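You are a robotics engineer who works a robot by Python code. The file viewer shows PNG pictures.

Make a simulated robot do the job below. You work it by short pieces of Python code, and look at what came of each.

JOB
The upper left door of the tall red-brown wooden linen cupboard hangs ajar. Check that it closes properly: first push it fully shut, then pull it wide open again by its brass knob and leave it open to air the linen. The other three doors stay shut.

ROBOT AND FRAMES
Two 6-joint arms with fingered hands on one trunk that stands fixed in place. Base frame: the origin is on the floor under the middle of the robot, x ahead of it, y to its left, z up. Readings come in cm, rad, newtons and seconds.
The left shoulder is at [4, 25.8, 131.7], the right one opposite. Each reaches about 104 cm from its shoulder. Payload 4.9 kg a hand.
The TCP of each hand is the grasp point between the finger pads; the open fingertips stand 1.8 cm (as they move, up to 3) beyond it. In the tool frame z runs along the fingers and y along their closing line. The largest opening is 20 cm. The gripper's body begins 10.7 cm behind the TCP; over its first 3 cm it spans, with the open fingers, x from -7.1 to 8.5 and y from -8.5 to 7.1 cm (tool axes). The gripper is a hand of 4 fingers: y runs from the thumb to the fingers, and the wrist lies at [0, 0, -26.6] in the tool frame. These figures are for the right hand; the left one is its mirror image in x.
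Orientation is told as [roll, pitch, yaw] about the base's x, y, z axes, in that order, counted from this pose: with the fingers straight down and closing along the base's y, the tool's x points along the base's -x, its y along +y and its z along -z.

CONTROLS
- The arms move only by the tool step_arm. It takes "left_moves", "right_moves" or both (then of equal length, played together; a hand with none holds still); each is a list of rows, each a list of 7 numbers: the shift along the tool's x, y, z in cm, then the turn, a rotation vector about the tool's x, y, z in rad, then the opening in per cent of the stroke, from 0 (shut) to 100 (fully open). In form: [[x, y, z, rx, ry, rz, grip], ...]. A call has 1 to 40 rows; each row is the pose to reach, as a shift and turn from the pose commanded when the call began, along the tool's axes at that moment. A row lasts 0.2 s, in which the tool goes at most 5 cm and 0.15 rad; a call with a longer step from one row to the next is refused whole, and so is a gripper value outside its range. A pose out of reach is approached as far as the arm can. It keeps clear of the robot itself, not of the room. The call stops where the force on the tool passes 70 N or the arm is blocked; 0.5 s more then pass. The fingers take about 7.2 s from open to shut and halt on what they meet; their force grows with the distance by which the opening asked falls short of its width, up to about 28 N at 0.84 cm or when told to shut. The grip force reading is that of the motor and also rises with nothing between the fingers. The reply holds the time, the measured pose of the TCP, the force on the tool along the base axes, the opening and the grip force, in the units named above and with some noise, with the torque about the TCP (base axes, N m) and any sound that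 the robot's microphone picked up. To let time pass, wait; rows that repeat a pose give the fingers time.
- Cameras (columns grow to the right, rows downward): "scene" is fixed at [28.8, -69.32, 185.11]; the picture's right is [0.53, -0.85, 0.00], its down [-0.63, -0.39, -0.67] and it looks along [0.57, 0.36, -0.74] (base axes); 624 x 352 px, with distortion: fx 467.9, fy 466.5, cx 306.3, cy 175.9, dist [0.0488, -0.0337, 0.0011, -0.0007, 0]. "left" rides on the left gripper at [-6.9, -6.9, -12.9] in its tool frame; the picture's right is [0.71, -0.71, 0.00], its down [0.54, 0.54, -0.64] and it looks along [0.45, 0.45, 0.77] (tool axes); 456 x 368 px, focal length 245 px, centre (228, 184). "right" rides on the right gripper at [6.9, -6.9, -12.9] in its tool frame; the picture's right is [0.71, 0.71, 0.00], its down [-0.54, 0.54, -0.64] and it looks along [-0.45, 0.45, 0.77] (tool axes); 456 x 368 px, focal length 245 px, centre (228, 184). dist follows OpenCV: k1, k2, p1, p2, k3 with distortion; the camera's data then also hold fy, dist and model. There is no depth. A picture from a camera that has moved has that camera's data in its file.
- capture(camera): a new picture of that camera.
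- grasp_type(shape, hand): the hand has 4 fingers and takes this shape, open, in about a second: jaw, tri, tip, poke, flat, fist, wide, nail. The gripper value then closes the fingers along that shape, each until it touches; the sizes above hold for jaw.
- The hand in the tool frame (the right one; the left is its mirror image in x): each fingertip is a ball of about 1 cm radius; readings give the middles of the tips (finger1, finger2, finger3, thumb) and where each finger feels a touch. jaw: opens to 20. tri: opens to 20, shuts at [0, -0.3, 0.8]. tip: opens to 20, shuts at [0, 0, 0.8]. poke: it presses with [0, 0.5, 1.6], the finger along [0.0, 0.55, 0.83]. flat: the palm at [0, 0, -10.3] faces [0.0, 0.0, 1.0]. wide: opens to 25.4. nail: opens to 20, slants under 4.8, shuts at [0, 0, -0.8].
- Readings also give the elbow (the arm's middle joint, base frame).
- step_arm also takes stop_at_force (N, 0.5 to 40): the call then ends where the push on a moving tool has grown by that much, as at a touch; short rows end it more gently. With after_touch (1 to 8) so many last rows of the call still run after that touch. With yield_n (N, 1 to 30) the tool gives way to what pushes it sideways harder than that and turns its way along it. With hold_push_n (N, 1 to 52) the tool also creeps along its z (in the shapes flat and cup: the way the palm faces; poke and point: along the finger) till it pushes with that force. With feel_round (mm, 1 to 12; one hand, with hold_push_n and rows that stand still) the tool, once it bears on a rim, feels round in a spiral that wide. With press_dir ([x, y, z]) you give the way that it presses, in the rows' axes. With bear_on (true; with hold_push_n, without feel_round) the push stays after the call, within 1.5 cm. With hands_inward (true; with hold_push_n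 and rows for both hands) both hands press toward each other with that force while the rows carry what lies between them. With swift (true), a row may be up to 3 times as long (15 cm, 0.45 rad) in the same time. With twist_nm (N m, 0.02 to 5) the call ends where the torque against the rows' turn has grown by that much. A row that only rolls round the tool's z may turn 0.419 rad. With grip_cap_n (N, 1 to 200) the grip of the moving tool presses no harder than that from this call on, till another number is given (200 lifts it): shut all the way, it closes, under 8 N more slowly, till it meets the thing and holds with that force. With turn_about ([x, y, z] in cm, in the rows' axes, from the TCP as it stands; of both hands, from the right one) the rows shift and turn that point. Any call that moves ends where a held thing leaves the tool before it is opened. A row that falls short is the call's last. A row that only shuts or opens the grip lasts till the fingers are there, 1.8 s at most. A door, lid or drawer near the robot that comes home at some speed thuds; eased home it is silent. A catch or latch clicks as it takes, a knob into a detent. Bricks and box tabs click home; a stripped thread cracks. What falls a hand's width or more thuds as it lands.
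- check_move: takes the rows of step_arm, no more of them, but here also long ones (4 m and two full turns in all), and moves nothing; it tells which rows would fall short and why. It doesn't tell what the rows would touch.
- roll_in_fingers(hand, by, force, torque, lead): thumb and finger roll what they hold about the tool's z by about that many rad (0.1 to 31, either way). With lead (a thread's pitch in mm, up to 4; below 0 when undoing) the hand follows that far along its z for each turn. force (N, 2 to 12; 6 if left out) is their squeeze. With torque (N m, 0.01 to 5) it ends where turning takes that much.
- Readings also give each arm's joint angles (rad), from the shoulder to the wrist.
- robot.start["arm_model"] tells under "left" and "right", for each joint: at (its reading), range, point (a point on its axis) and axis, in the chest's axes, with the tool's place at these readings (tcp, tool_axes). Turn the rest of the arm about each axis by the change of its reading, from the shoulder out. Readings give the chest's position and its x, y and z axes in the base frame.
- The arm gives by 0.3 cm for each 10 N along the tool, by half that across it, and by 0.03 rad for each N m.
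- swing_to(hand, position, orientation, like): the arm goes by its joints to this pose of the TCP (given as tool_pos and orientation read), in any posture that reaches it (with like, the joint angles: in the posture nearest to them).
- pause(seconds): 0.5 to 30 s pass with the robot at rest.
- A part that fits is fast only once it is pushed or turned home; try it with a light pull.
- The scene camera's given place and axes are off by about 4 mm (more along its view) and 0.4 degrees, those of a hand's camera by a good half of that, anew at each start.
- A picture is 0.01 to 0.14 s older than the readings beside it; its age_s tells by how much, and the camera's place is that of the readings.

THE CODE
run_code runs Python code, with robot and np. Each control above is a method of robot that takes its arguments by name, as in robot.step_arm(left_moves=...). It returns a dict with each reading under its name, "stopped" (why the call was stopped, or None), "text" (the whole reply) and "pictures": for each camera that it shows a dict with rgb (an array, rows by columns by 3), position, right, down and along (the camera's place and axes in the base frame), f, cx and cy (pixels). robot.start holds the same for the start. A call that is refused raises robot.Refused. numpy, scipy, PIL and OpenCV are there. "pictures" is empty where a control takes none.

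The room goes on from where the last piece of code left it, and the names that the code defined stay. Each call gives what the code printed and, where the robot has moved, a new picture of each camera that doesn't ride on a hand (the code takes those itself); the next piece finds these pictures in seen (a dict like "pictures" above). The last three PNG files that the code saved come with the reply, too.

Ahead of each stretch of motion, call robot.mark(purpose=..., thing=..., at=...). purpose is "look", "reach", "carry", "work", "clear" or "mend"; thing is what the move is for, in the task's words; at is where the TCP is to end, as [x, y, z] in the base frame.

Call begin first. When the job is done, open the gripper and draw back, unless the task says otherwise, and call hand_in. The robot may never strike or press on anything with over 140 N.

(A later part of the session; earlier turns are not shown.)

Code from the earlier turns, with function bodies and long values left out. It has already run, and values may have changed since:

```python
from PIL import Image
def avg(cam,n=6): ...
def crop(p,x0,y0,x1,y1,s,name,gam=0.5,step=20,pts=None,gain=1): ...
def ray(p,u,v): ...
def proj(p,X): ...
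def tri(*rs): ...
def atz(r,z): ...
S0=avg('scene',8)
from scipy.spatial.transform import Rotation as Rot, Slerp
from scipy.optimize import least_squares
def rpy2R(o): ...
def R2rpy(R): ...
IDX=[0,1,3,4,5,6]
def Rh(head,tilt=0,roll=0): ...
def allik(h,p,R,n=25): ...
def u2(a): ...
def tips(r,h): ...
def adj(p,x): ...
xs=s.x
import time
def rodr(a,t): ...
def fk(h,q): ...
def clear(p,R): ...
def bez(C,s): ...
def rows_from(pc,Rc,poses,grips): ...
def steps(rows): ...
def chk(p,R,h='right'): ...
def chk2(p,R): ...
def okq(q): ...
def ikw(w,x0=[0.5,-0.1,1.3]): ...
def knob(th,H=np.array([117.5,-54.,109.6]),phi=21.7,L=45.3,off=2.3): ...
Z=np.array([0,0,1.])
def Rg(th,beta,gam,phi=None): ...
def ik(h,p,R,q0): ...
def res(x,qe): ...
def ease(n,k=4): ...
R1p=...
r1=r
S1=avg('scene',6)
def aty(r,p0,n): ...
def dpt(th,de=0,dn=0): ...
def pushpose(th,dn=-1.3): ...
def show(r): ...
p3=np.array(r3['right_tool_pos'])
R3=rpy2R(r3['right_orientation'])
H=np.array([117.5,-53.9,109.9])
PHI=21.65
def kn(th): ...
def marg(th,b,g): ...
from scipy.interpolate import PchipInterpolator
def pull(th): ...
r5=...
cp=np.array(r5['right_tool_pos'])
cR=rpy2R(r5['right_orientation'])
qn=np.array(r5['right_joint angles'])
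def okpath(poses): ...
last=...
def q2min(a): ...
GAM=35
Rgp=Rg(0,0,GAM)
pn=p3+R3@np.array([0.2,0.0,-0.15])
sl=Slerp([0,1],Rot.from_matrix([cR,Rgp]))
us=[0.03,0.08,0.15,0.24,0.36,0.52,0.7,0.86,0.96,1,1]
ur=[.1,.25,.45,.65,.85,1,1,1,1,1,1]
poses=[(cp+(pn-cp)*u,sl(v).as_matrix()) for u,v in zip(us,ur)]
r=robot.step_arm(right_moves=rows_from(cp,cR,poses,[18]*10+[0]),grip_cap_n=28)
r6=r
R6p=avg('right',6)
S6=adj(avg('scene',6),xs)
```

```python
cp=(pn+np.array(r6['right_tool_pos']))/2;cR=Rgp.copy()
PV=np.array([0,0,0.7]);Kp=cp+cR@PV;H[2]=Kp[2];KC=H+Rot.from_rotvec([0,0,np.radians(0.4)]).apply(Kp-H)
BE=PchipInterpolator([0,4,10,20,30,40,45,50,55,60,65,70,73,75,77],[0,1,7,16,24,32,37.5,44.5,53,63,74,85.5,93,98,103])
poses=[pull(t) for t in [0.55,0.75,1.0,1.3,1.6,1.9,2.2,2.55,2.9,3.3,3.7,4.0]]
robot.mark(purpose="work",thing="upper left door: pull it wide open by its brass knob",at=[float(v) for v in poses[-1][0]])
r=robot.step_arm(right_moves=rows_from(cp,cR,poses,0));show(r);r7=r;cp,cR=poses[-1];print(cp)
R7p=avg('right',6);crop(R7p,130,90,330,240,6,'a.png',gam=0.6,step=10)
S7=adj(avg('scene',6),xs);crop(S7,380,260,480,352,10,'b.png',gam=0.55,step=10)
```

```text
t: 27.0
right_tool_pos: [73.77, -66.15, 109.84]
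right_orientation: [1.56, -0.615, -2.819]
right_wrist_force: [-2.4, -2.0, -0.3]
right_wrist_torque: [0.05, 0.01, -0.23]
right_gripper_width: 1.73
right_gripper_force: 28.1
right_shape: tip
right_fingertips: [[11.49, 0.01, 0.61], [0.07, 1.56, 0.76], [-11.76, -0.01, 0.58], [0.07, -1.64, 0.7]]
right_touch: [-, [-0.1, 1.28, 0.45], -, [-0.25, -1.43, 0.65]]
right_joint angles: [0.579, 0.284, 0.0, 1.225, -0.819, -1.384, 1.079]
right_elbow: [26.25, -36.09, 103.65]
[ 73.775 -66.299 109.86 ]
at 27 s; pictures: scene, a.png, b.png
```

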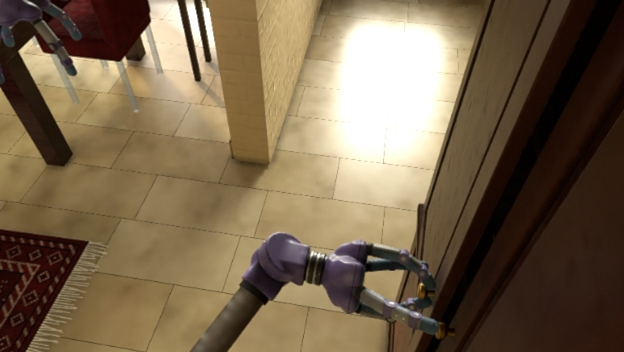

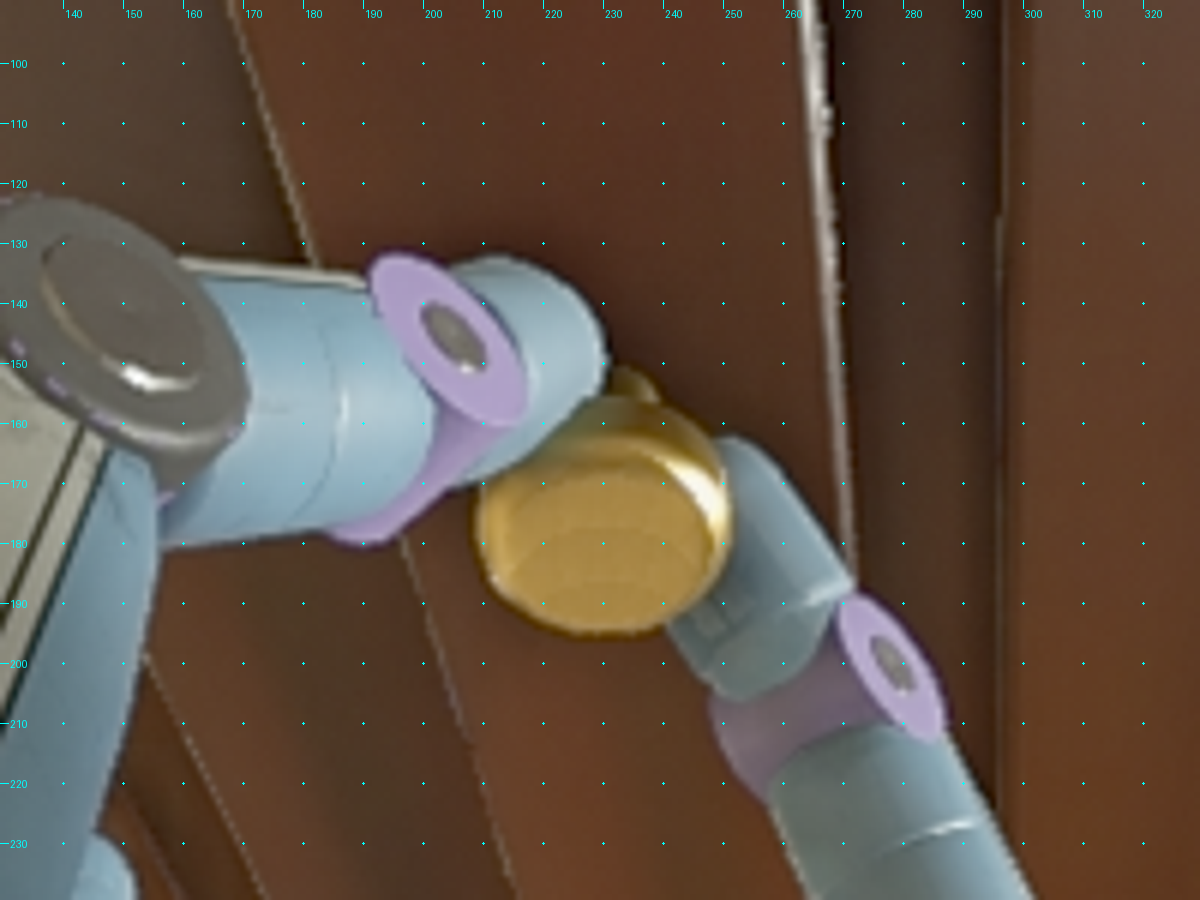

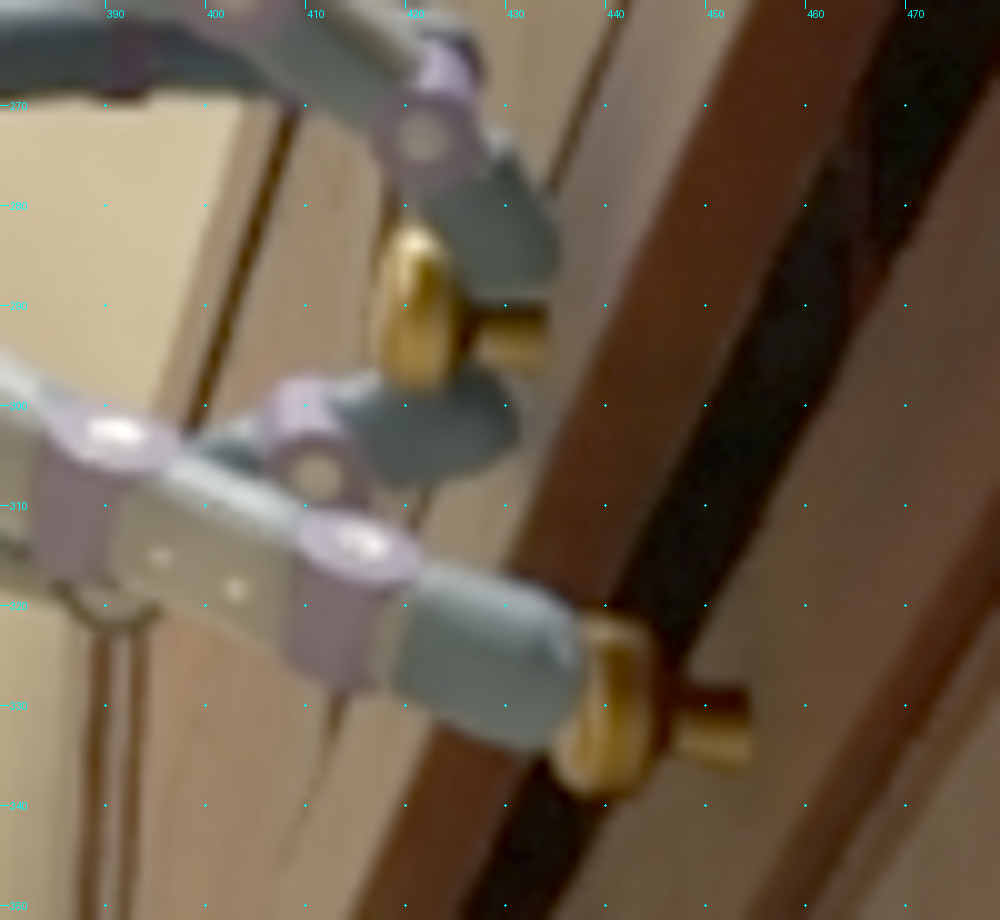

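```python
print(robot.check_move(right_moves=rows_from(cp,cR,[pull(t) for t in np.linspace(6,77,40)],6.3))['text'])
poses=[pull(4+(44-4)*u) for u in ease(30,6)]
rows=rows_from(cp,cR,poses,6.3);print(steps(rows))
c=robot.check_move(right_moves=rows)['text'];print(c)
if c.startswith('every row'):
    robot.mark(purpose="work",thing="upper left door: pull it wide open by its brass knob",at=[float(v) for v in poses[-1][0]])
    r=robot.step_arm(right_moves=rows,grip_cap_n=16);show(r);r8=r;cp,cR=poses[-1];print(cp,R2rpy(cR))
    R8p=avg('right',6);crop(R8p,0,0,456,368,3,'a.png',gam=0.6,pts=proj(R8p,kn(44)))
    S8=adj(avg('scene',6),xs);crop(S8,160,140,340,320,6,'b.png',gam=0.6,step=10)
```

```text
every row is in reach
right fingertips at the last pose, as now bent (base frame): [[100.2, -7.8, 111.4], [92.8, -16.7, 111.1], [84.0, -24.2, 108.5], [91.7, -15.2, 108.6]]
(np.float64(1.269081918968896), np.float64(0.018420909398863813))
every row is in reach
right fingertips at the last pose, as now bent (base frame): [[85.3, -32.3, 104.6], [76.5, -36.2, 111.1], [66.0, -39.2, 115.4], [74.9, -35.5, 108.6]]
t: 33.4
right_tool_pos: [75.78, -35.26, 110.29]
right_orientation: [1.181, -0.479, -2.801]
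right_wrist_force: [3.8, -0.5, -1.2]
right_wrist_torque: [0.03, 0.08, 0.05]
right_gripper_width: 1.66
right_gripper_force: 12.4
right_shape: tip
right_fingertips: [[11.49, 0.01, 0.61], [0.14, 1.75, 0.67], [-11.63, 0.0, 0.55], [0.07, -1.64, 0.7]]
right_touch: [-, [0.03, 1.22, 0.68], -, [-0.14, -1.4, 0.93]]
right_joint angles: [0.855, -0.251, 0.0, 1.005, -0.724, -2.042, 1.452]
right_elbow: [33.74, -16.13, 110.23]
[ 75.679 -35.293 110.091] [ 1.178 -0.481 -2.801]
at 33 s; pictures: scene, a.png, b.png
```

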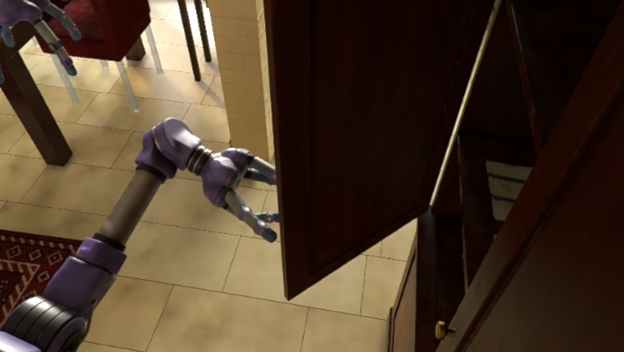

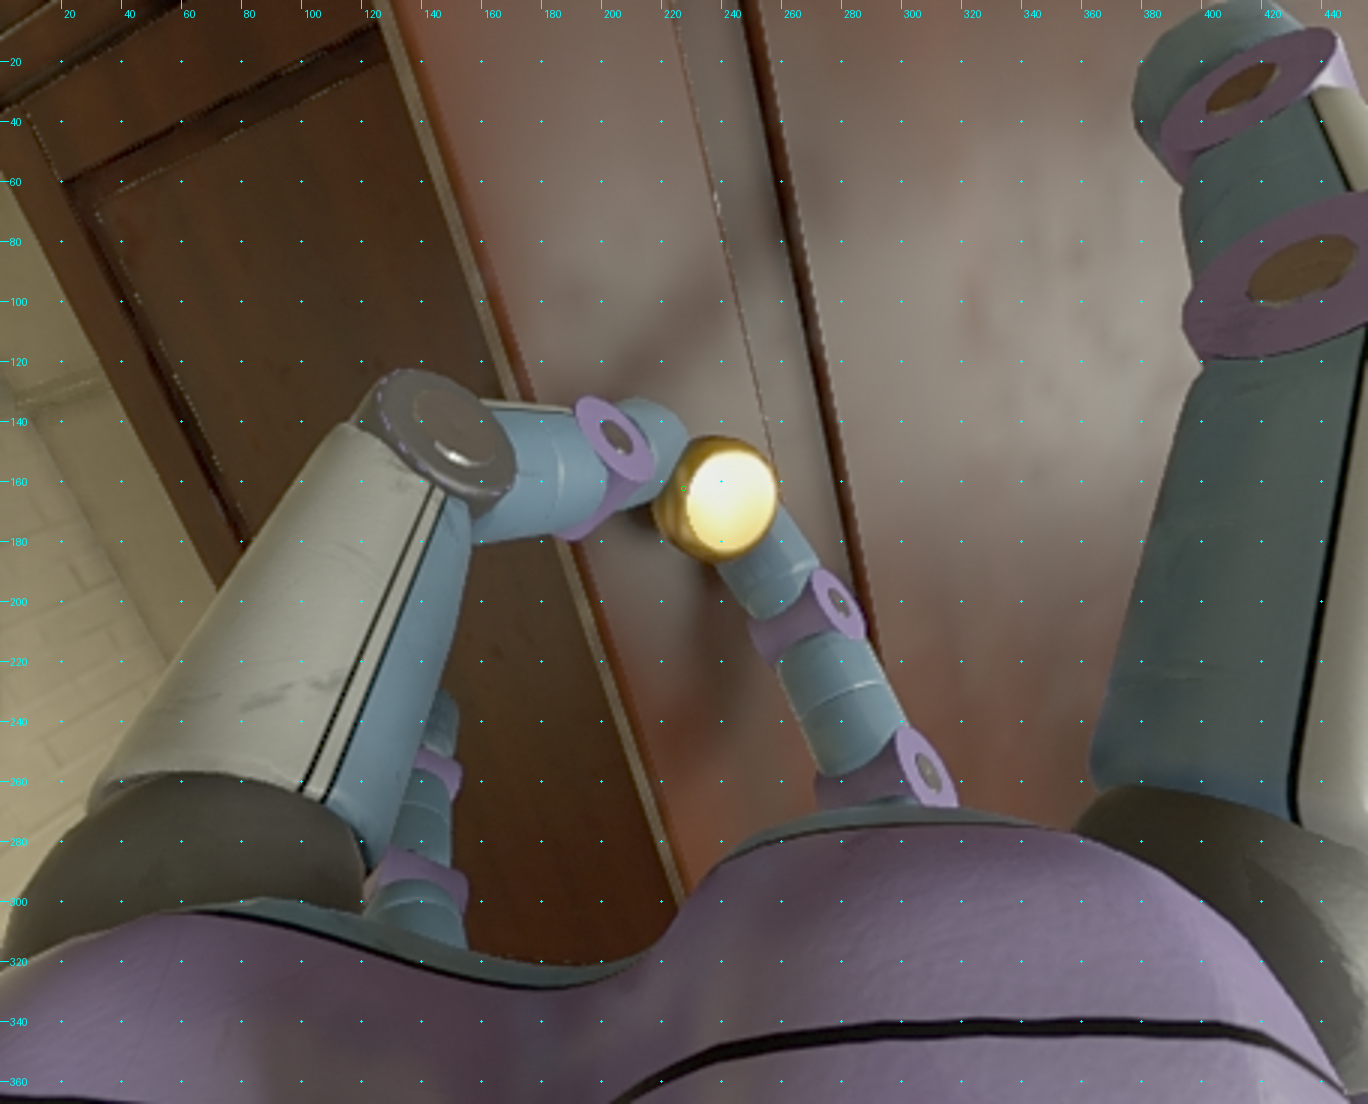

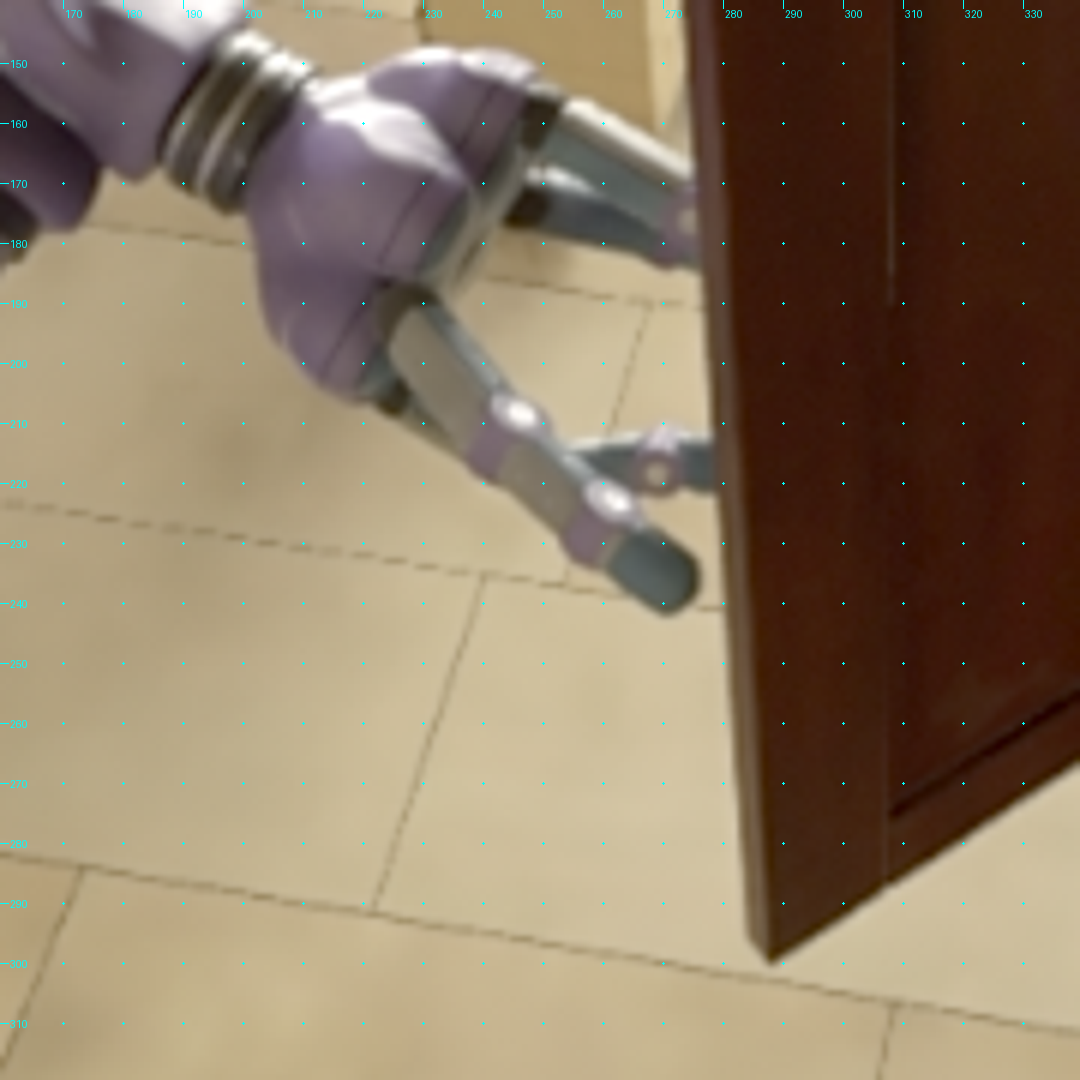

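```python
pt=np.array(r1['right_tool_pos']);Rt=rpy2R(r1['right_orientation']);S1c=adj(S1,xs)
for hw in [1.0,1.2,1.4]:
    print(hw,[Rt.T@(aty(ray(S1c,u+0.8,v-0.7),pt-hw*Rt[:,0],Rt[:,0])-pt) for u,v in [(299,221),(281,209),(246,207)]],
     [Rt.T@(aty(ray(R1p,*uv),pt+hw*Rt[:,0],Rt[:,0])-pt) for uv in [(178,123),(112,119),(294,214),(322,266)]])
pt=np.array(r8['right_tool_pos']);Rt=rpy2R(r8['right_orientation'])
print([Rt.T@(aty(ray(R8p,*uv),pt+1.1*Rt[:,0],Rt[:,0])-pt) for uv in [(205.5,145),(149,141),(279,200),(308,256)]])
def doorang(X): 
    d=X-H;return 180+PHI-np.degrees(np.arctan2(d[1],d[0])),np.hypot(*d[:2])
print(doorang(atz(ray(S8,284,296),78.9)),doorang(atz(ray(S8,287.7,300.3),78.9)))
n=u2(90+PHI-44);e=u2(180+PHI-44)
o,d=ray(R8p,239,166);Kk=o+d*(2.735*245.3/41.7)/(d@R8p['along'])
print('knob',(Kk-H)@e,(Kk-H)@n,Kk[2],'pivot',(pt+Rt@PV-H)@e,(pt+Rt@PV-H)@n,(pt+Rt@PV)[2])
print('edge',[(aty(ray(R8p,*uv),Kk-2.35*n,n)-H)@e for uv in [(130,0),(229,296)]])
```

```text
1.0 [array([-1.   ,  5.59 , -1.089]), array([-1.   ,  7.121, -4.824]), array([ -1.   ,   5.897, -10.867])] [array([ 1.   , -4.863, -1.495]), array([ 1.   , -7.24 , -4.617]), array([ 1.   ,  5.311, -0.997]), array([ 1.   ,  7.252, -4.248])]
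1.2 [array([-1.2  ,  5.703, -1.122]), array([-1.2  ,  7.23 , -4.848]), array([ -1.2  ,   6.009, -10.873])] [array([ 1.2  , -4.938, -1.892]), array([ 1.2  , -7.233, -4.906]), array([ 1.2  ,  4.883, -1.412]), array([ 1.2  ,  6.756, -4.55 ])]
1.4 [array([-1.4  ,  5.815, -1.156]), array([-1.4  ,  7.338, -4.871]), array([ -1.4  ,   6.121, -10.88 ])] [array([ 1.4  , -5.013, -2.29 ]), array([ 1.4  , -7.225, -5.195]), array([ 1.4  ,  4.454, -1.827]), array([ 1.4  ,  6.26 , -4.852])]
[array([ 1.1  , -2.962, -1.475]), array([ 1.1  , -5.689, -4.382]), array([ 1.1  ,  3.671, -0.852]), array([ 1.1  ,  5.68 , -4.304])]
(np.float64(43.34738280196507), np.float64(48.239021552636956)) (np.float64(41.585560302647735), np.float64(48.18351139737219))
knob 45.06177262406694 1.6812523120549476 110.10644956345313 pivot 45.333214182002706 0.8111203216046944 110.05393661784798
edge [np.float64(47.960347980654106), np.float64(47.904069935714595)]
at 33 s; pictures: none, as the robot has not moved
```

```python
e44=u2(180+PHI-44)
KC0=KC.copy();KC=KC0-0.1*u2(180+PHI)
BE=PchipInterpolator([40,44,50,55,60,65,69.4,73],[32,float(BE(44)),45,53.5,63.3,74,84.3,93])
ths=[44.5,45.5,47,49,51.4,54.1,57,60.1,63.2,66.3,69.4]
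q=np.array(r8['right_joint angles']);QA=[]
for t in ths:
    q,e=ik('right',*pull(t),q);QA.append(q);print(t,q,round(e,3),round(q[1]-q2min(q[0]),3))
QA=np.array(QA);NF=13
def hand(w):
    t=w/2+1;L=[]
    for sg in (1,-1):
        A=np.array([[0,sg*t,0.72],[0,sg*(t+1.7),-1.1],[0,sg*(4.3+.8*t),-4.5],[0,sg*5.9,-11]])
        L+=[A[0],A[1],(A[1]+A[2])/2,A[2],A[2]*.7+A[3]*.3,A[2]*.35+A[3]*.65]
    L+=[[-11.6,0,.6],[-9,0,-5],[11.6,0,.6],[0,5.2,-13],[-5.2,0,-13]]
    return np.array(L),np.array([1.03]*15+[2.3]*2)
def dth(k,k0,dec):  # door angle k rows after 69.4
    v=3.1;a=dec*0.04/45.4*57.3;s=np.clip(k-k0,0,v/a);return 69.4+v*min(k,k0)+v*s-a*s*s/2
def dclear(X,rad,th):
    d=X-kn(th);ee=d@u2(180+PHI-th+.5);nn=d@u2(90+PHI-th+.5)
    a=ee-2.8;b=np.abs(nn+2.15)-1.0
    box=np.hypot(np.maximum(a,0),np.maximum(b,0))+np.minimum(np.maximum(a,b),0)-rad
    a=np.hypot(ee,d[:,2])-1.37;b=np.abs(nn-1.22)-0.62
    kb=np.hypot(np.maximum(a,0),np.maximum(b,0))+np.minimum(np.maximum(a,b),0)-rad
    return box,kb
def wid(k): return min(2.4+0.56*k,7)
def res2(x,pr=False):
    Q=np.zeros((NF,7));Q[:,IDX]=x.reshape(NF,6);QQ=np.r_[QA[-2:],Q,Q[-1:]]
    F=[fk('right',q) for q in QQ];Pp=np.array([f[0] for f in F])
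    out=[np.diff(Pp,2,axis=0).ravel(),15*np.diff(QQ,2,axis=0).ravel(),0.12*np.diff(Pp,axis=0).ravel(),600*np.maximum(0,q2min(Q[:,0])+0.02-Q[:,1]),100*np.maximum(0,0.42-Q[:,3])]
    for k in range(1,NF+1):
        p,R,_=F[k+1];Xh,rad=hand(wid(k));X=p+Xh@R.T;m=[]
        for k0,dec in [(0,3.2),(-1,8)]:
            box,kb=dclear(X,rad,dth(k,k0,dec));m+=[dth(k,k0,dec),box.min(),kb.min()]
            out+=[10*np.maximum(0,min(0.05+0.1*k+0.1*k*k,9)-box),2*np.maximum(0,min(0.1*k*k-0.1,9)-kb)]
        if pr: print(k,Q[k-1],p,np.round(m,2))
    return np.concatenate(out)
pe=np.array([84,-5,106.]);Re=Rg(80,108,40);p_,R_=pull(69.4);sl=Slerp([0,1],Rot.from_matrix([R_,Re]))
qe=QA[-1]+np.array([-.2,0.05,0,.55,0.2,.5,-.3])
x0=np.array([(QA[-1]+(qe-QA[-1])*u)[IDX] for u in np.linspace(0,1,NF+1)[1:]]).ravel()
t0=time.time();s2=least_squares(res2,x0,max_nfev=70,x_scale=0.05);print(s2.cost,time.time()-t0);_=res2(s2.x,True)
```

```text
44.5 [ 0.864 -0.253  0.     0.99  -0.715 -2.045  1.465] 0.0 0.061
45.5 [ 0.879 -0.26   0.     0.97  -0.702 -2.053  1.484] 0.0 0.057
47 [ 0.9   -0.271  0.     0.942 -0.683 -2.061  1.51 ] 0.0 0.052
49 [ 0.927 -0.283  0.     0.905 -0.656 -2.066  1.542] 0.0 0.045
51.4 [ 0.961 -0.297  0.     0.86  -0.626 -2.065  1.578] 0.0 0.038
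54.1 [ 0.997 -0.31   0.     0.813 -0.595 -2.051  1.612] 0.0 0.032
57 [ 1.031 -0.323  0.     0.77  -0.567 -2.02   1.638] 0.0 0.027
60.1 [ 1.061 -0.334  0.     0.733 -0.544 -1.97   1.654] 0.0 0.022
63.2 [ 1.087 -0.342  0.     0.702 -0.529 -1.906  1.661] 0.0 0.019
66.3 [ 1.105 -0.348  0.     0.682 -0.522 -1.827  1.658] 0.0 0.017
69.4 [ 1.113 -0.351  0.     0.674 -0.522 -1.734  1.644] 0.0 0.016
38.674377496785354 11.079986333847046
1 [ 1.163 -0.357  0.     0.639 -0.411 -1.726  1.645] [ 88.077 -16.604 110.703] [72.42  0.2   0.04 71.69  0.78 -0.1 ]
2 [ 1.149 -0.354  0.     0.713 -0.277 -1.942  1.812] [ 84.685 -17.807 110.914] [75.28  1.79  2.94 73.78  0.6   4.14]
3 [ 1.167 -0.357  0.     0.727 -0.12  -2.155  1.881] [ 81.596 -17.566 111.339] [77.97  1.25  1.08 75.47  3.31  1.34]
4 [ 1.194 -0.363  0.     0.715  0.032 -2.355  1.896] [ 78.903 -17.044 111.998] [80.51  2.04  5.01 76.75  2.25  3.58]
5 [ 1.212 -0.366  0.     0.708  0.151 -2.527  1.902] [ 76.841 -17.145 112.919] [82.88  5.42  9.29 77.63  3.81  6.27]
6 [ 1.217 -0.367  0.     0.718  0.248 -2.68   1.89 ] [ 75.307 -17.713 114.005] [85.09  9.25 13.27 78.11  5.43  8.68]
7 [ 1.21  -0.366  0.     0.75   0.33  -2.819  1.855] [ 74.194 -18.607 115.17 ] [87.14 12.96 16.99 78.2   7.15 10.7 ]
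8 [ 1.195 -0.363  0.     0.801  0.403 -2.944  1.796] [ 73.399 -19.684 116.338] [89.03 16.52 20.53 78.2   8.77 12.58]
9 [ 1.175 -0.359  0.     0.86   0.47  -3.055  1.718] [ 72.84  -20.806 117.437] [90.76 18.47 23.9  78.2   8.98 14.44]
10 [ 1.156 -0.355  0.     0.919  0.532 -3.15   1.631] [ 72.454 -21.833 118.401] [92.32 20.1  27.08 78.2   9.18 16.25]
11 [ 1.14  -0.352  0.     0.97   0.584 -3.226  1.548] [ 72.207 -22.679 119.174] [93.73 21.62 28.43 78.2   9.37 17.85]
12 [ 1.128 -0.35   0.     1.006  0.622 -3.279  1.483] [ 72.066 -23.278 119.714] [94.97 22.94 29.47 78.2   9.52 18.11]
13 [ 1.122 -0.348  0.     1.026  0.642 -3.307  1.447] [ 72.004 -23.59  119.992] [96.05 23.96 30.34 78.2   9.59 18.19]
at 33 s; pictures: none, as the robot has not moved
```

```python
def dclear(X,rad,th):
    d=X-kn(th);ee=d@u2(180+PHI-th+.5);nn=d@u2(90+PHI-th+.5)
    a=ee-2.8;b=np.abs(nn+2.15)-1.0;b[:12]=nn[:12]+1.15;b[12:14]=-3.15-nn[12:14]
    box=np.hypot(np.maximum(a,0),np.maximum(b,0))+np.minimum(np.maximum(a,b),0)-rad
    a=np.hypot(ee,d[:,2])-1.37;b=np.abs(nn-1.22)-0.62
    kb=np.hypot(np.maximum(a,0),np.maximum(b,0))+np.minimum(np.maximum(a,b),0)-rad
    return box,kb
q=QA[-1];X0=[]
for k in range(1,NF+1):
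    th=dth(k,0,8);tip=kn(th)+min(0.3*k*k,14)*u2(180+PHI-th)+min(0.4*k,2)*u2(90+PHI-th);qp=q.copy()
    def f(x):
        qq=np.zeros(7);qq[IDX]=x;p,R,_=fk('right',qq);return np.r_[p+R@PV-tip,3*(x-qp[IDX]),300*(qq[1]-q2min(qq[0])-0.02)]
    x=least_squares(f,q[IDX],method='lm').x;q=np.zeros(7);q[IDX]=x;X0.append(x)
t0=time.time();s2=least_squares(res2,np.ravel(X0),max_nfev=100,x_scale=0.02);print(s2.cost,time.time()-t0);_=res2(s2.x,True)
```

```text
6.758890235707076 16.20256280899048
1 [ 1.143 -0.353  0.     0.661 -0.446 -1.675  1.571] [ 88.755 -16.934 110.594] [72.42  0.4  -0.07 71.69  1.01 -0.07]
2 [ 1.169 -0.358  0.     0.658 -0.332 -1.649  1.465] [ 89.537 -13.829 110.708] [75.28  0.95  0.27 73.78  2.11  0.31]
3 [ 1.182 -0.361  0.     0.671 -0.193 -1.655  1.353] [ 89.547 -10.717 110.533] [77.97  1.24  1.79 75.47  3.18  1.96]
4 [ 1.177 -0.359  0.     0.711 -0.044 -1.699  1.262] [ 88.756  -8.195 110.105] [80.51  2.1   3.87 76.75  4.11  3.86]
5 [ 1.158 -0.355  0.     0.766  0.109 -1.772  1.192] [ 87.364  -6.174 109.499] [82.88  3.99  6.43 77.63  4.56  5.89]
6 [ 1.129 -0.35   0.     0.83   0.259 -1.862  1.141] [ 85.562  -4.588 108.786] [85.09  5.61  8.87 78.11  5.54  7.64]
7 [ 1.095 -0.343  0.     0.894  0.402 -1.96   1.105] [ 83.537  -3.378 108.037] [87.14  7.06 11.58 78.2   6.71  9.35]
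8 [ 1.061 -0.336  0.     0.953  0.534 -2.057  1.078] [ 81.48   -2.49  107.316] [89.03  8.32 14.22 78.2   7.94 10.89]
9 [ 1.03  -0.329  0.     1.003  0.65  -2.147  1.053] [ 79.581  -1.873 106.687] [90.76  9.46 16.72 78.2   9.   12.26]
10 [ 1.005 -0.324  0.     1.042  0.744 -2.221  1.018] [ 78.02   -1.484 106.216] [92.32 10.39 19.09 78.2   9.67 13.54]
11 [ 0.986 -0.32   0.     1.07   0.816 -2.279  0.984] [ 76.827  -1.25  105.88 ] [93.73 10.76 21.16 78.2  10.07 14.65]
12 [ 0.973 -0.318  0.     1.089  0.864 -2.319  0.957] [ 76.027  -1.123 105.663] [94.97 10.88 22.82 78.2  10.28 15.4 ]
13 [ 0.967 -0.316  0.     1.098  0.889 -2.339  0.942] [ 75.625  -1.068 105.557] [96.05 10.76 24.   78.2  10.38 15.53]
at 33 s; pictures: none, as the robot has not moved
```

```python
QF=np.zeros((NF,7));QF[:,IDX]=s2.x.reshape(NF,6)
poses=[pull(t) for t in ths]+[fk('right',q)[:2] for q in QF]
gr=[6.3]*8+[7.9,10.7,13.5]+[min(13.5+2.8*k,40) for k in range(1,NF+1)]
rows=rows_from(cp,cR,poses,gr);print(steps(rows))
c=robot.check_move(right_moves=rows)['text'];print(c)
if c.startswith('every row') and steps(rows)[1]<0.15:
    robot.mark(purpose="work",thing="upper left door: pull it wide open by its brass knob and let go",at=[float(v) for v in poses[-1][0]])
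    r=robot.step_arm(right_moves=rows);show(r);r9=r;cp,cR=poses[-1];print(cp,R2rpy(cR))
    R9p=avg('right',1);crop(R9p,0,0,456,368,2,'a.png',gam=0.6)
```

```text
(np.float64(3.2039361162570654), np.float64(0.1504668062826019))
every row is in reach
right fingertips at the last pose, as now bent (base frame): [[73.5, 10.2, 107.4], [77.3, -0.4, 105.3], [78.0, -11.9, 102.6], [74.2, -1.0, 104.6]]
at 33 s; pictures: scene
```

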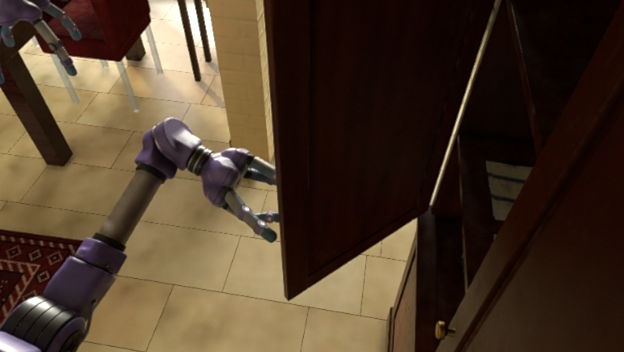

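```python
def res3(x):
    Q=np.zeros((NF,7));Q[:,IDX]=x.reshape(NF,6);QQ=np.r_[QA[-1:],Q]
    RR=np.array([fk('right',q)[1] for q in QQ]);d=np.linalg.norm(np.diff(RR,axis=0).reshape(NF,9),axis=1)/np.sqrt(2)
    return np.r_[res2(x),3*np.diff(RR,axis=0).ravel(),100*np.maximum(0,d-0.135)]
s3=least_squares(res3,s2.x,max_nfev=60,x_scale=0.02);_=res2(s3.x,True)
QF=np.zeros((NF,7));QF[:,IDX]=s3.x.reshape(NF,6)
poses=[pull(t) for t in ths]+[fk('right',q)[:2] for q in QF]
rows=rows_from(cp,cR,poses,gr);print(steps(rows))
c=robot.check_move(right_moves=rows)['text'];print(c)
```

```text
1 [ 1.146 -0.353  0.     0.655 -0.45  -1.675  1.576] [ 88.763 -16.929 110.593] [72.42  0.41 -0.07 71.69  1.02 -0.07]
2 [ 1.177 -0.359  0.     0.641 -0.342 -1.646  1.483] [ 89.607 -13.831 110.807] [75.28  0.96  0.35 73.78  2.13  0.4 ]
3 [ 1.198 -0.364  0.     0.645 -0.213 -1.648  1.392] [ 89.721 -10.684 110.918] [77.97  1.24  1.95 75.47  3.17  2.15]
4 [ 1.202 -0.364  0.     0.676 -0.067 -1.686  1.316] [ 89.116  -8.003 110.891] [80.51  2.11  4.04 76.75  3.93  4.12]
5 [ 1.191 -0.362  0.     0.728  0.084 -1.75   1.256] [ 87.955  -5.713 110.764] [82.88  3.99  6.5  77.63  4.32  6.2 ]
6 [ 1.169 -0.358  0.     0.79   0.236 -1.83   1.21 ] [ 86.409  -3.786 110.574] [85.09  5.71  9.18 78.11  5.31  8.32]
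7 [ 1.141 -0.352  0.     0.857  0.384 -1.917  1.177] [ 84.644  -2.202 110.354] [87.14  7.28 11.66 78.2   6.52 10.06]
8 [ 1.109 -0.346  0.     0.922  0.52  -2.003  1.152] [ 82.824  -0.944 110.135] [89.03  8.66 14.22 78.2   7.82 11.61]
9 [ 1.078 -0.339  0.     0.98   0.64  -2.08   1.131] [ 81.114  -0.006 109.945] [90.76  9.89 16.82 78.2   9.   12.78]
10 [ 1.052 -0.334  0.     1.028  0.738 -2.145  1.105] [ 79.67    0.614 109.816] [92.32 10.84 19.08 78.2   9.84 13.63]
11 [ 1.031 -0.329  0.     1.065  0.812 -2.194  1.081] [ 78.547   1.002 109.731] [93.73 11.19 20.95 78.2  10.41 14.21]
12 [ 1.016 -0.326  0.     1.09   0.862 -2.228  1.062] [ 77.781   1.224 109.679] [94.97 11.26 22.46 78.2  10.77 14.57]
13 [ 1.009 -0.325  0.     1.103  0.888 -2.245  1.052] [ 77.394   1.323 109.654] [96.05 11.12 23.54 78.2  10.94 14.74]
(np.float64(3.218679579562113), np.float64(0.13570172507816747))
every row is in reach
right fingertips at the last pose, as now bent (base frame): [[76.7, 12.5, 112.7], [79.2, 1.7, 109.5], [78.4, -9.3, 105.5], [76.0, 1.7, 108.6]]
at 33 s; pictures: scene
```

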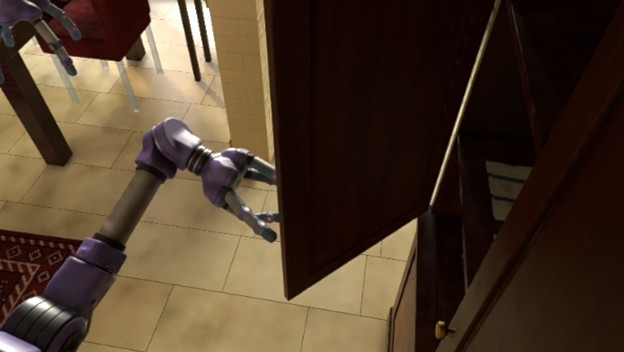

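```python
robot.mark(purpose="work",thing="upper left door: pull it wide open by its brass knob and let go",at=[float(v) for v in poses[-1][0]])
r=robot.step_arm(right_moves=rows);show(r);r9=r;cp,cR=poses[-1];print(cp,R2rpy(cR))
seq=[robot.capture(camera='scene')['pictures']['scene']['rgb'] for _ in range(6)]
Image.fromarray(np.vstack([np.hstack(seq[0:2]),np.hstack(seq[2:4]),np.hstack(seq[4:6])])).save('b.png')
R9p=avg('right',1);crop(R9p,0,0,456,368,2,'a.png',gam=0.6)
```

```text
t: 38.6
right_tool_pos: [77.53, 1.48, 109.64]
right_orientation: [0.286, 0.316, -1.491]
right_wrist_force: [-0.1, -0.6, -0.3]
right_wrist_torque: [0.02, -0.03, -0.03]
right_gripper_width: 7.86
right_gripper_force: 0.1
right_shape: tip
right_fingertips: [[14.59, -0.03, -1.27], [0.01, 4.95, 0.86], [-14.57, 0.03, -1.23], [-0.03, -4.99, 0.8]]
right_joint angles: [1.012, -0.326, 0.0, 1.096, 0.88, -2.241, 1.049]
right_elbow: [35.85, -13.8, 115.53]
[ 77.394   1.323 109.654] [ 0.286  0.319 -1.492]
at 39 s; pictures: scene, b.png, a.png
```

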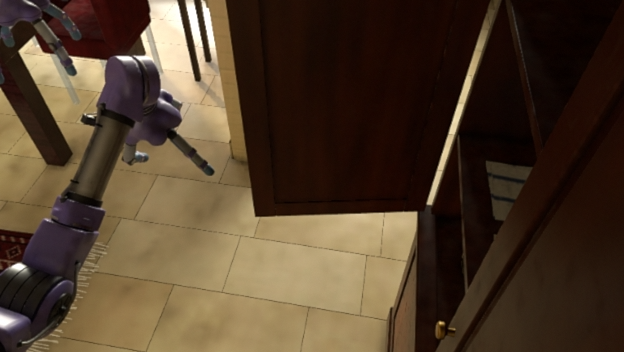

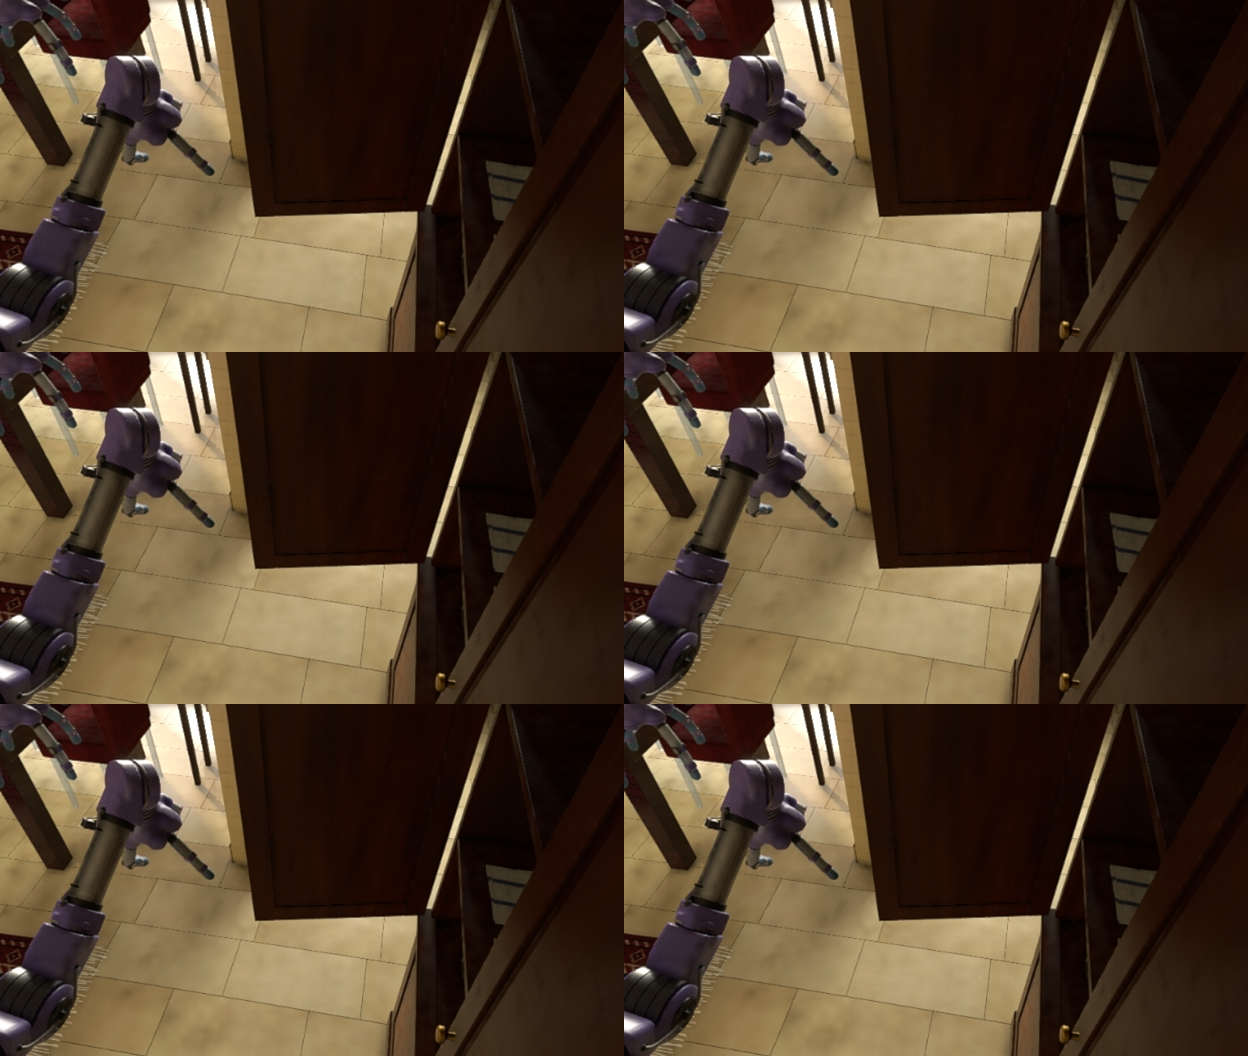

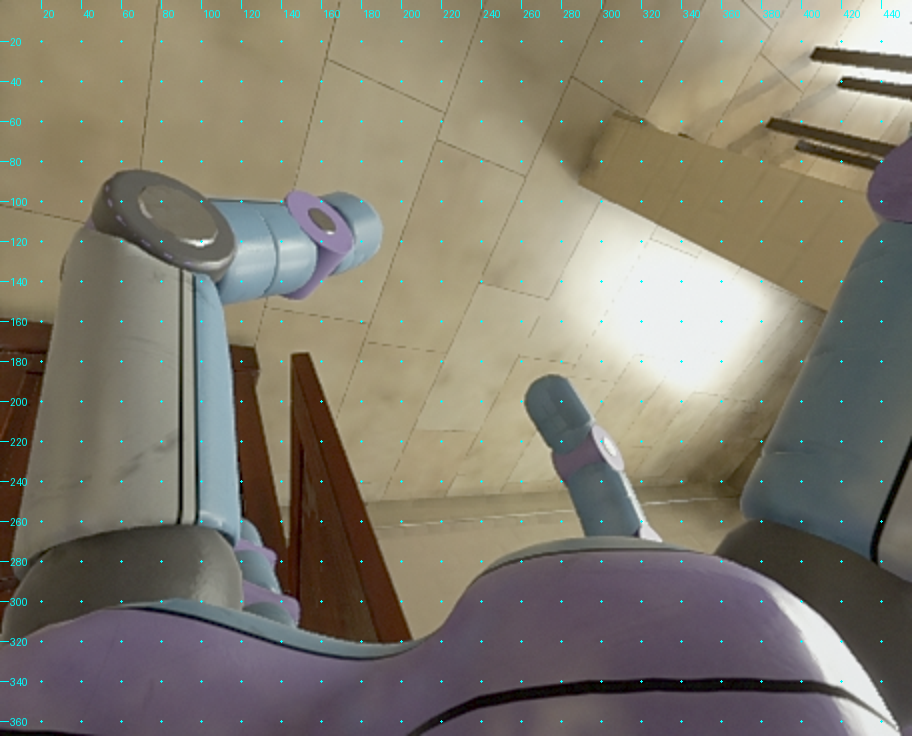

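```python
S9=adj(avg('scene',6),xs)
a=atz(ray(S9,255,216),78.9);b=atz(ray(S9,416,210.5),78.9)
print(a,doorang(a),'bottom edge',180+PHI-np.degrees(np.arctan2(*(a-b)[1::-1])))
print('hand cam',doorang(atz(ray(R9p,154,176),78.9)))
p=np.array(r9['right_tool_pos']);R=rpy2R(r9['right_orientation']);print([round(np.hypot(*(t-a)[:2]),1) for t in tips(r9,'right')])
crop(S9,230,150,520,352,4,'a.png',gam=0.5,step=10);crop(S0,230,150,520,352,4,'b.png',gam=0.5,step=10)
```

```text
[ 88.844 -15.455  78.9  ] (np.float64(74.9498237499875), np.float64(47.949856834916524)) bottom edge 77.19386372235297
hand cam (np.float64(77.09687025030497), np.float64(48.039885598871145))
[np.float64(32.9), np.float64(18.3), np.float64(10.8), np.float64(23.4)]
at 39 s; pictures: a.png, b.png
```

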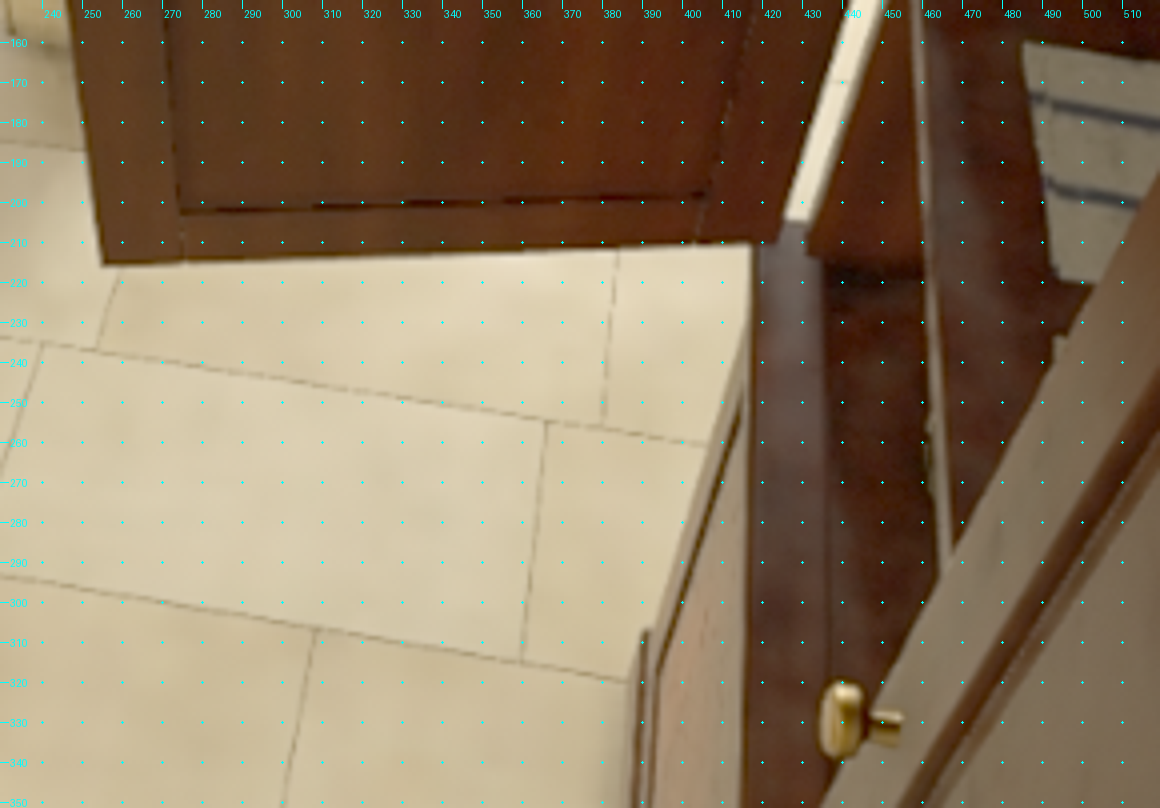

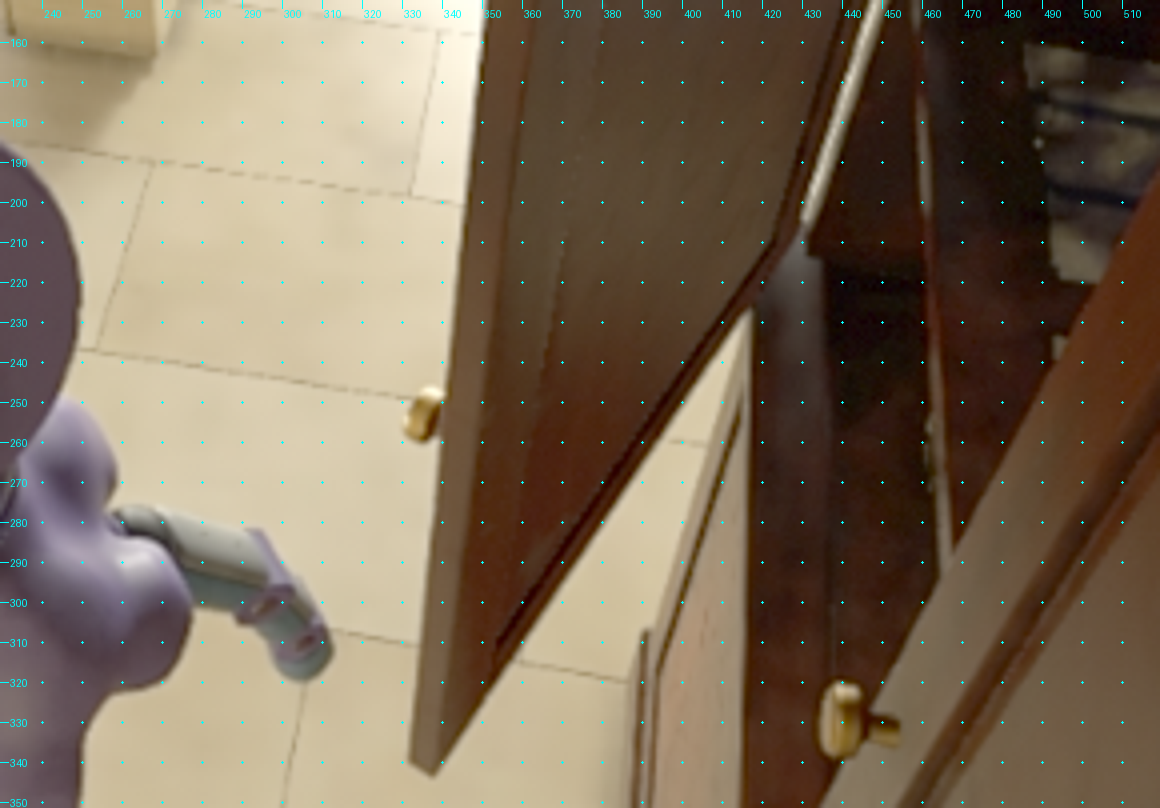

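```python
pt=np.array(r9['right_tool_pos']);Rt=rpy2R(r9['right_orientation']);print(Rt)
print([Rt.T@(aty(ray(R9p,*uv),pt+1.0*Rt[:,0],Rt[:,0])-pt) for uv in [(161,109.5),(89,107),(304.5,222.5)]])
cp=(cp+pt)/2
ZK=110.0
def dp(th,ee,nn): return np.r_[H[:2],ZK]+ee*u2(180+PHI-th)+nn*u2(90+PHI-th)
def Rs(th,rho,gam):
    e=u2(180+PHI-th);n=u2(90+PHI-th);g=np.radians(gam);b=np.radians(rho)
    m=np.cos(g)*e+np.sin(g)*Z;z=-(np.cos(b)*m-np.sin(b)*n);y=np.cos(b)*n+np.sin(b)*m
    return np.c_[np.cross(y,z),y,z]
TIP=np.array([0,6,0.82])
def hook(th,ee,nn=1.35,rho=40,gam=30):
    R=Rs(th,rho,gam);return dp(th,ee,nn)-R@TIP,R
def hand2(w):
    X,rad=hand(w);X=np.r_[X[:12],[[-14.6,0,-1.2],[14.6,0,-1.2],[-10,0,-6],[10,0,-6],[0,0,-14],[6.9,-6.9,-13]]]
    return X,np.array([1.05]*16+[7,3])
def dcl(p,R,th,w=10):
    Xh,rad=hand2(w);d=p+Xh@R.T-H;a=d@u2(180+PHI-th)-48.05;b=np.abs(d@u2(90+PHI-th)+0.95)-0.95
    return np.hypot(np.maximum(a,0),np.maximum(b,0))+np.minimum(np.maximum(a,b),0)-rad
q9=np.array(r9['right_joint angles'])
ph,Rhk=hook(77.1,51.5)
sl=Slerp([0,1],Rot.from_matrix([cR,Rhk]));print(Rot.from_matrix(cR.T@Rhk).magnitude())
q=q9.copy();reach=[]
for u in ease(13,3):
    R=sl(u).as_matrix();w0=cp-26.6*cR[:,2];w1=ph-26.6*Rhk[:,2]
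    p=0.5*(cp+(ph-cp)*u)+0.5*(w0+(w1-w0)*u+26.6*R[:,2])+np.array([-2.5,0,0])*np.sin(np.pi*u)
    q,e=ik('right',p,R,q);reach.append((p,R));c=dcl(p,R,77.1);print(p,q,round(e,2),round(q[1]-q2min(q[0]),3),c.min().round(1),c.argmin())
for th,ee in [(77.1,47.4),(83,47.4),(90,47.3),(90,52)]:
    p,R=hook(th,ee);q,e=ik('right',p,R,q);print(th,p,q,round(e,2),round(q[1]-q2min(q[0]),3),dcl(p,R,th).round(1))
```

```text
[[-0.076  0.963  0.257]
 [ 0.947 -0.011  0.32 ]
 [ 0.311  0.268 -0.912]]
[array([ 1.   , -5.809, -1.187]), array([ 1.   , -7.996, -4.588]), array([ 1.   ,  7.081, -0.624])]
1.5500402869533239
[ 77.487   0.72  109.345] [ 0.994 -0.331  0.     1.122  0.844 -2.24   1.007] 0.0 0.011 9.2 12
[ 77.567  -0.632 108.798] [ 0.96  -0.343  0.     1.171  0.758 -2.228  0.914] 0.0 -0.008 8.3 12
[ 77.787  -2.624 108.119] [ 0.907 -0.361  0.     1.241  0.617 -2.187  0.757] 0.0 -0.036 7.4 12
[ 78.157  -4.556 107.609] [ 0.855 -0.378  0.     1.303  0.469 -2.117  0.585] 0.0 -0.066 6.9 12
[ 78.705  -6.407 107.262] [ 0.804 -0.393  0.     1.357  0.321 -2.022  0.406] 0.0 -0.093 6.6 12
[ 79.444  -8.16  107.071] [ 0.757 -0.403  0.     1.402  0.182 -1.907  0.228] 0.0 -0.117 6.3 12
[ 80.374  -9.801 107.025] [ 0.712 -0.409  0.     1.436  0.056 -1.777  0.056] 0.0 -0.134 5.8 12
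[ 81.477 -11.314 107.109] [ 0.673 -0.407  0.     1.459 -0.052 -1.637 -0.106] 0.0 -0.143 5.2 12
[ 82.721 -12.69  107.307] [ 0.639 -0.399  0.     1.472 -0.143 -1.491 -0.258] 0.0 -0.143 4.3 12
[ 84.057 -13.92  107.599] [ 0.61  -0.383  0.     1.476 -0.217 -1.34  -0.399] 0.0 -0.135 3.4 12
[ 85.429 -15.    107.967] [ 0.586 -0.36   0.     1.47  -0.276 -1.187 -0.533] 0.0 -0.12 2.5 12
[ 86.331 -15.634 108.242] [ 0.574 -0.342  0.     1.462 -0.309 -1.084 -0.618] 0.0 -0.106 1.9 12
[ 86.771 -15.926 108.386] [ 0.568 -0.332  0.     1.456 -0.323 -1.032 -0.66 ] 0.0 -0.098 1.6 12
77.1 [ 89.096 -19.303 108.386] [ 0.625 -0.24   0.     1.389 -0.24  -1.021 -0.652] 0.0 0.012 [ 0.2  1.1  2.2  3.6  4.3  5.5  5.   7.4  9.1 10.7 11.2 11.8  1.6  4.3
  4.7  6.9  5.3 13.2]
83 [ 92.803 -16.566 108.386] [ 0.769 -0.292  0.     1.128 -0.502 -0.988 -0.396] 0.0 -0.002 [ 0.2  1.1  2.2  3.6  4.3  5.5  5.   7.4  9.1 10.7 11.2 11.8  1.6  4.3
  4.7  6.9  5.3 13.2]
90 [ 97.574 -13.928 108.386] [ 1.068 -0.309  0.     0.594 -0.791 -0.973  0.048] 0.0 0.048 [ 0.2  1.   2.1  3.5  4.2  5.5  5.   7.4  9.1 10.7 11.2 11.8  1.6  4.2
  4.7  6.8  5.3 13.2]
90 [ 95.84   -9.559 108.386] [ 1.042 -0.376  0.     0.62  -0.84  -1.027  0.094] 0.0 -0.025 [ 3.2  5.3  6.7  8.2  8.9 10.   5.   7.4  9.1 10.7 11.2 12.2  1.6  8.6
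  4.7 10.6  8.1 15.1]
at 39 s; pictures: none, as the robot has not moved
```

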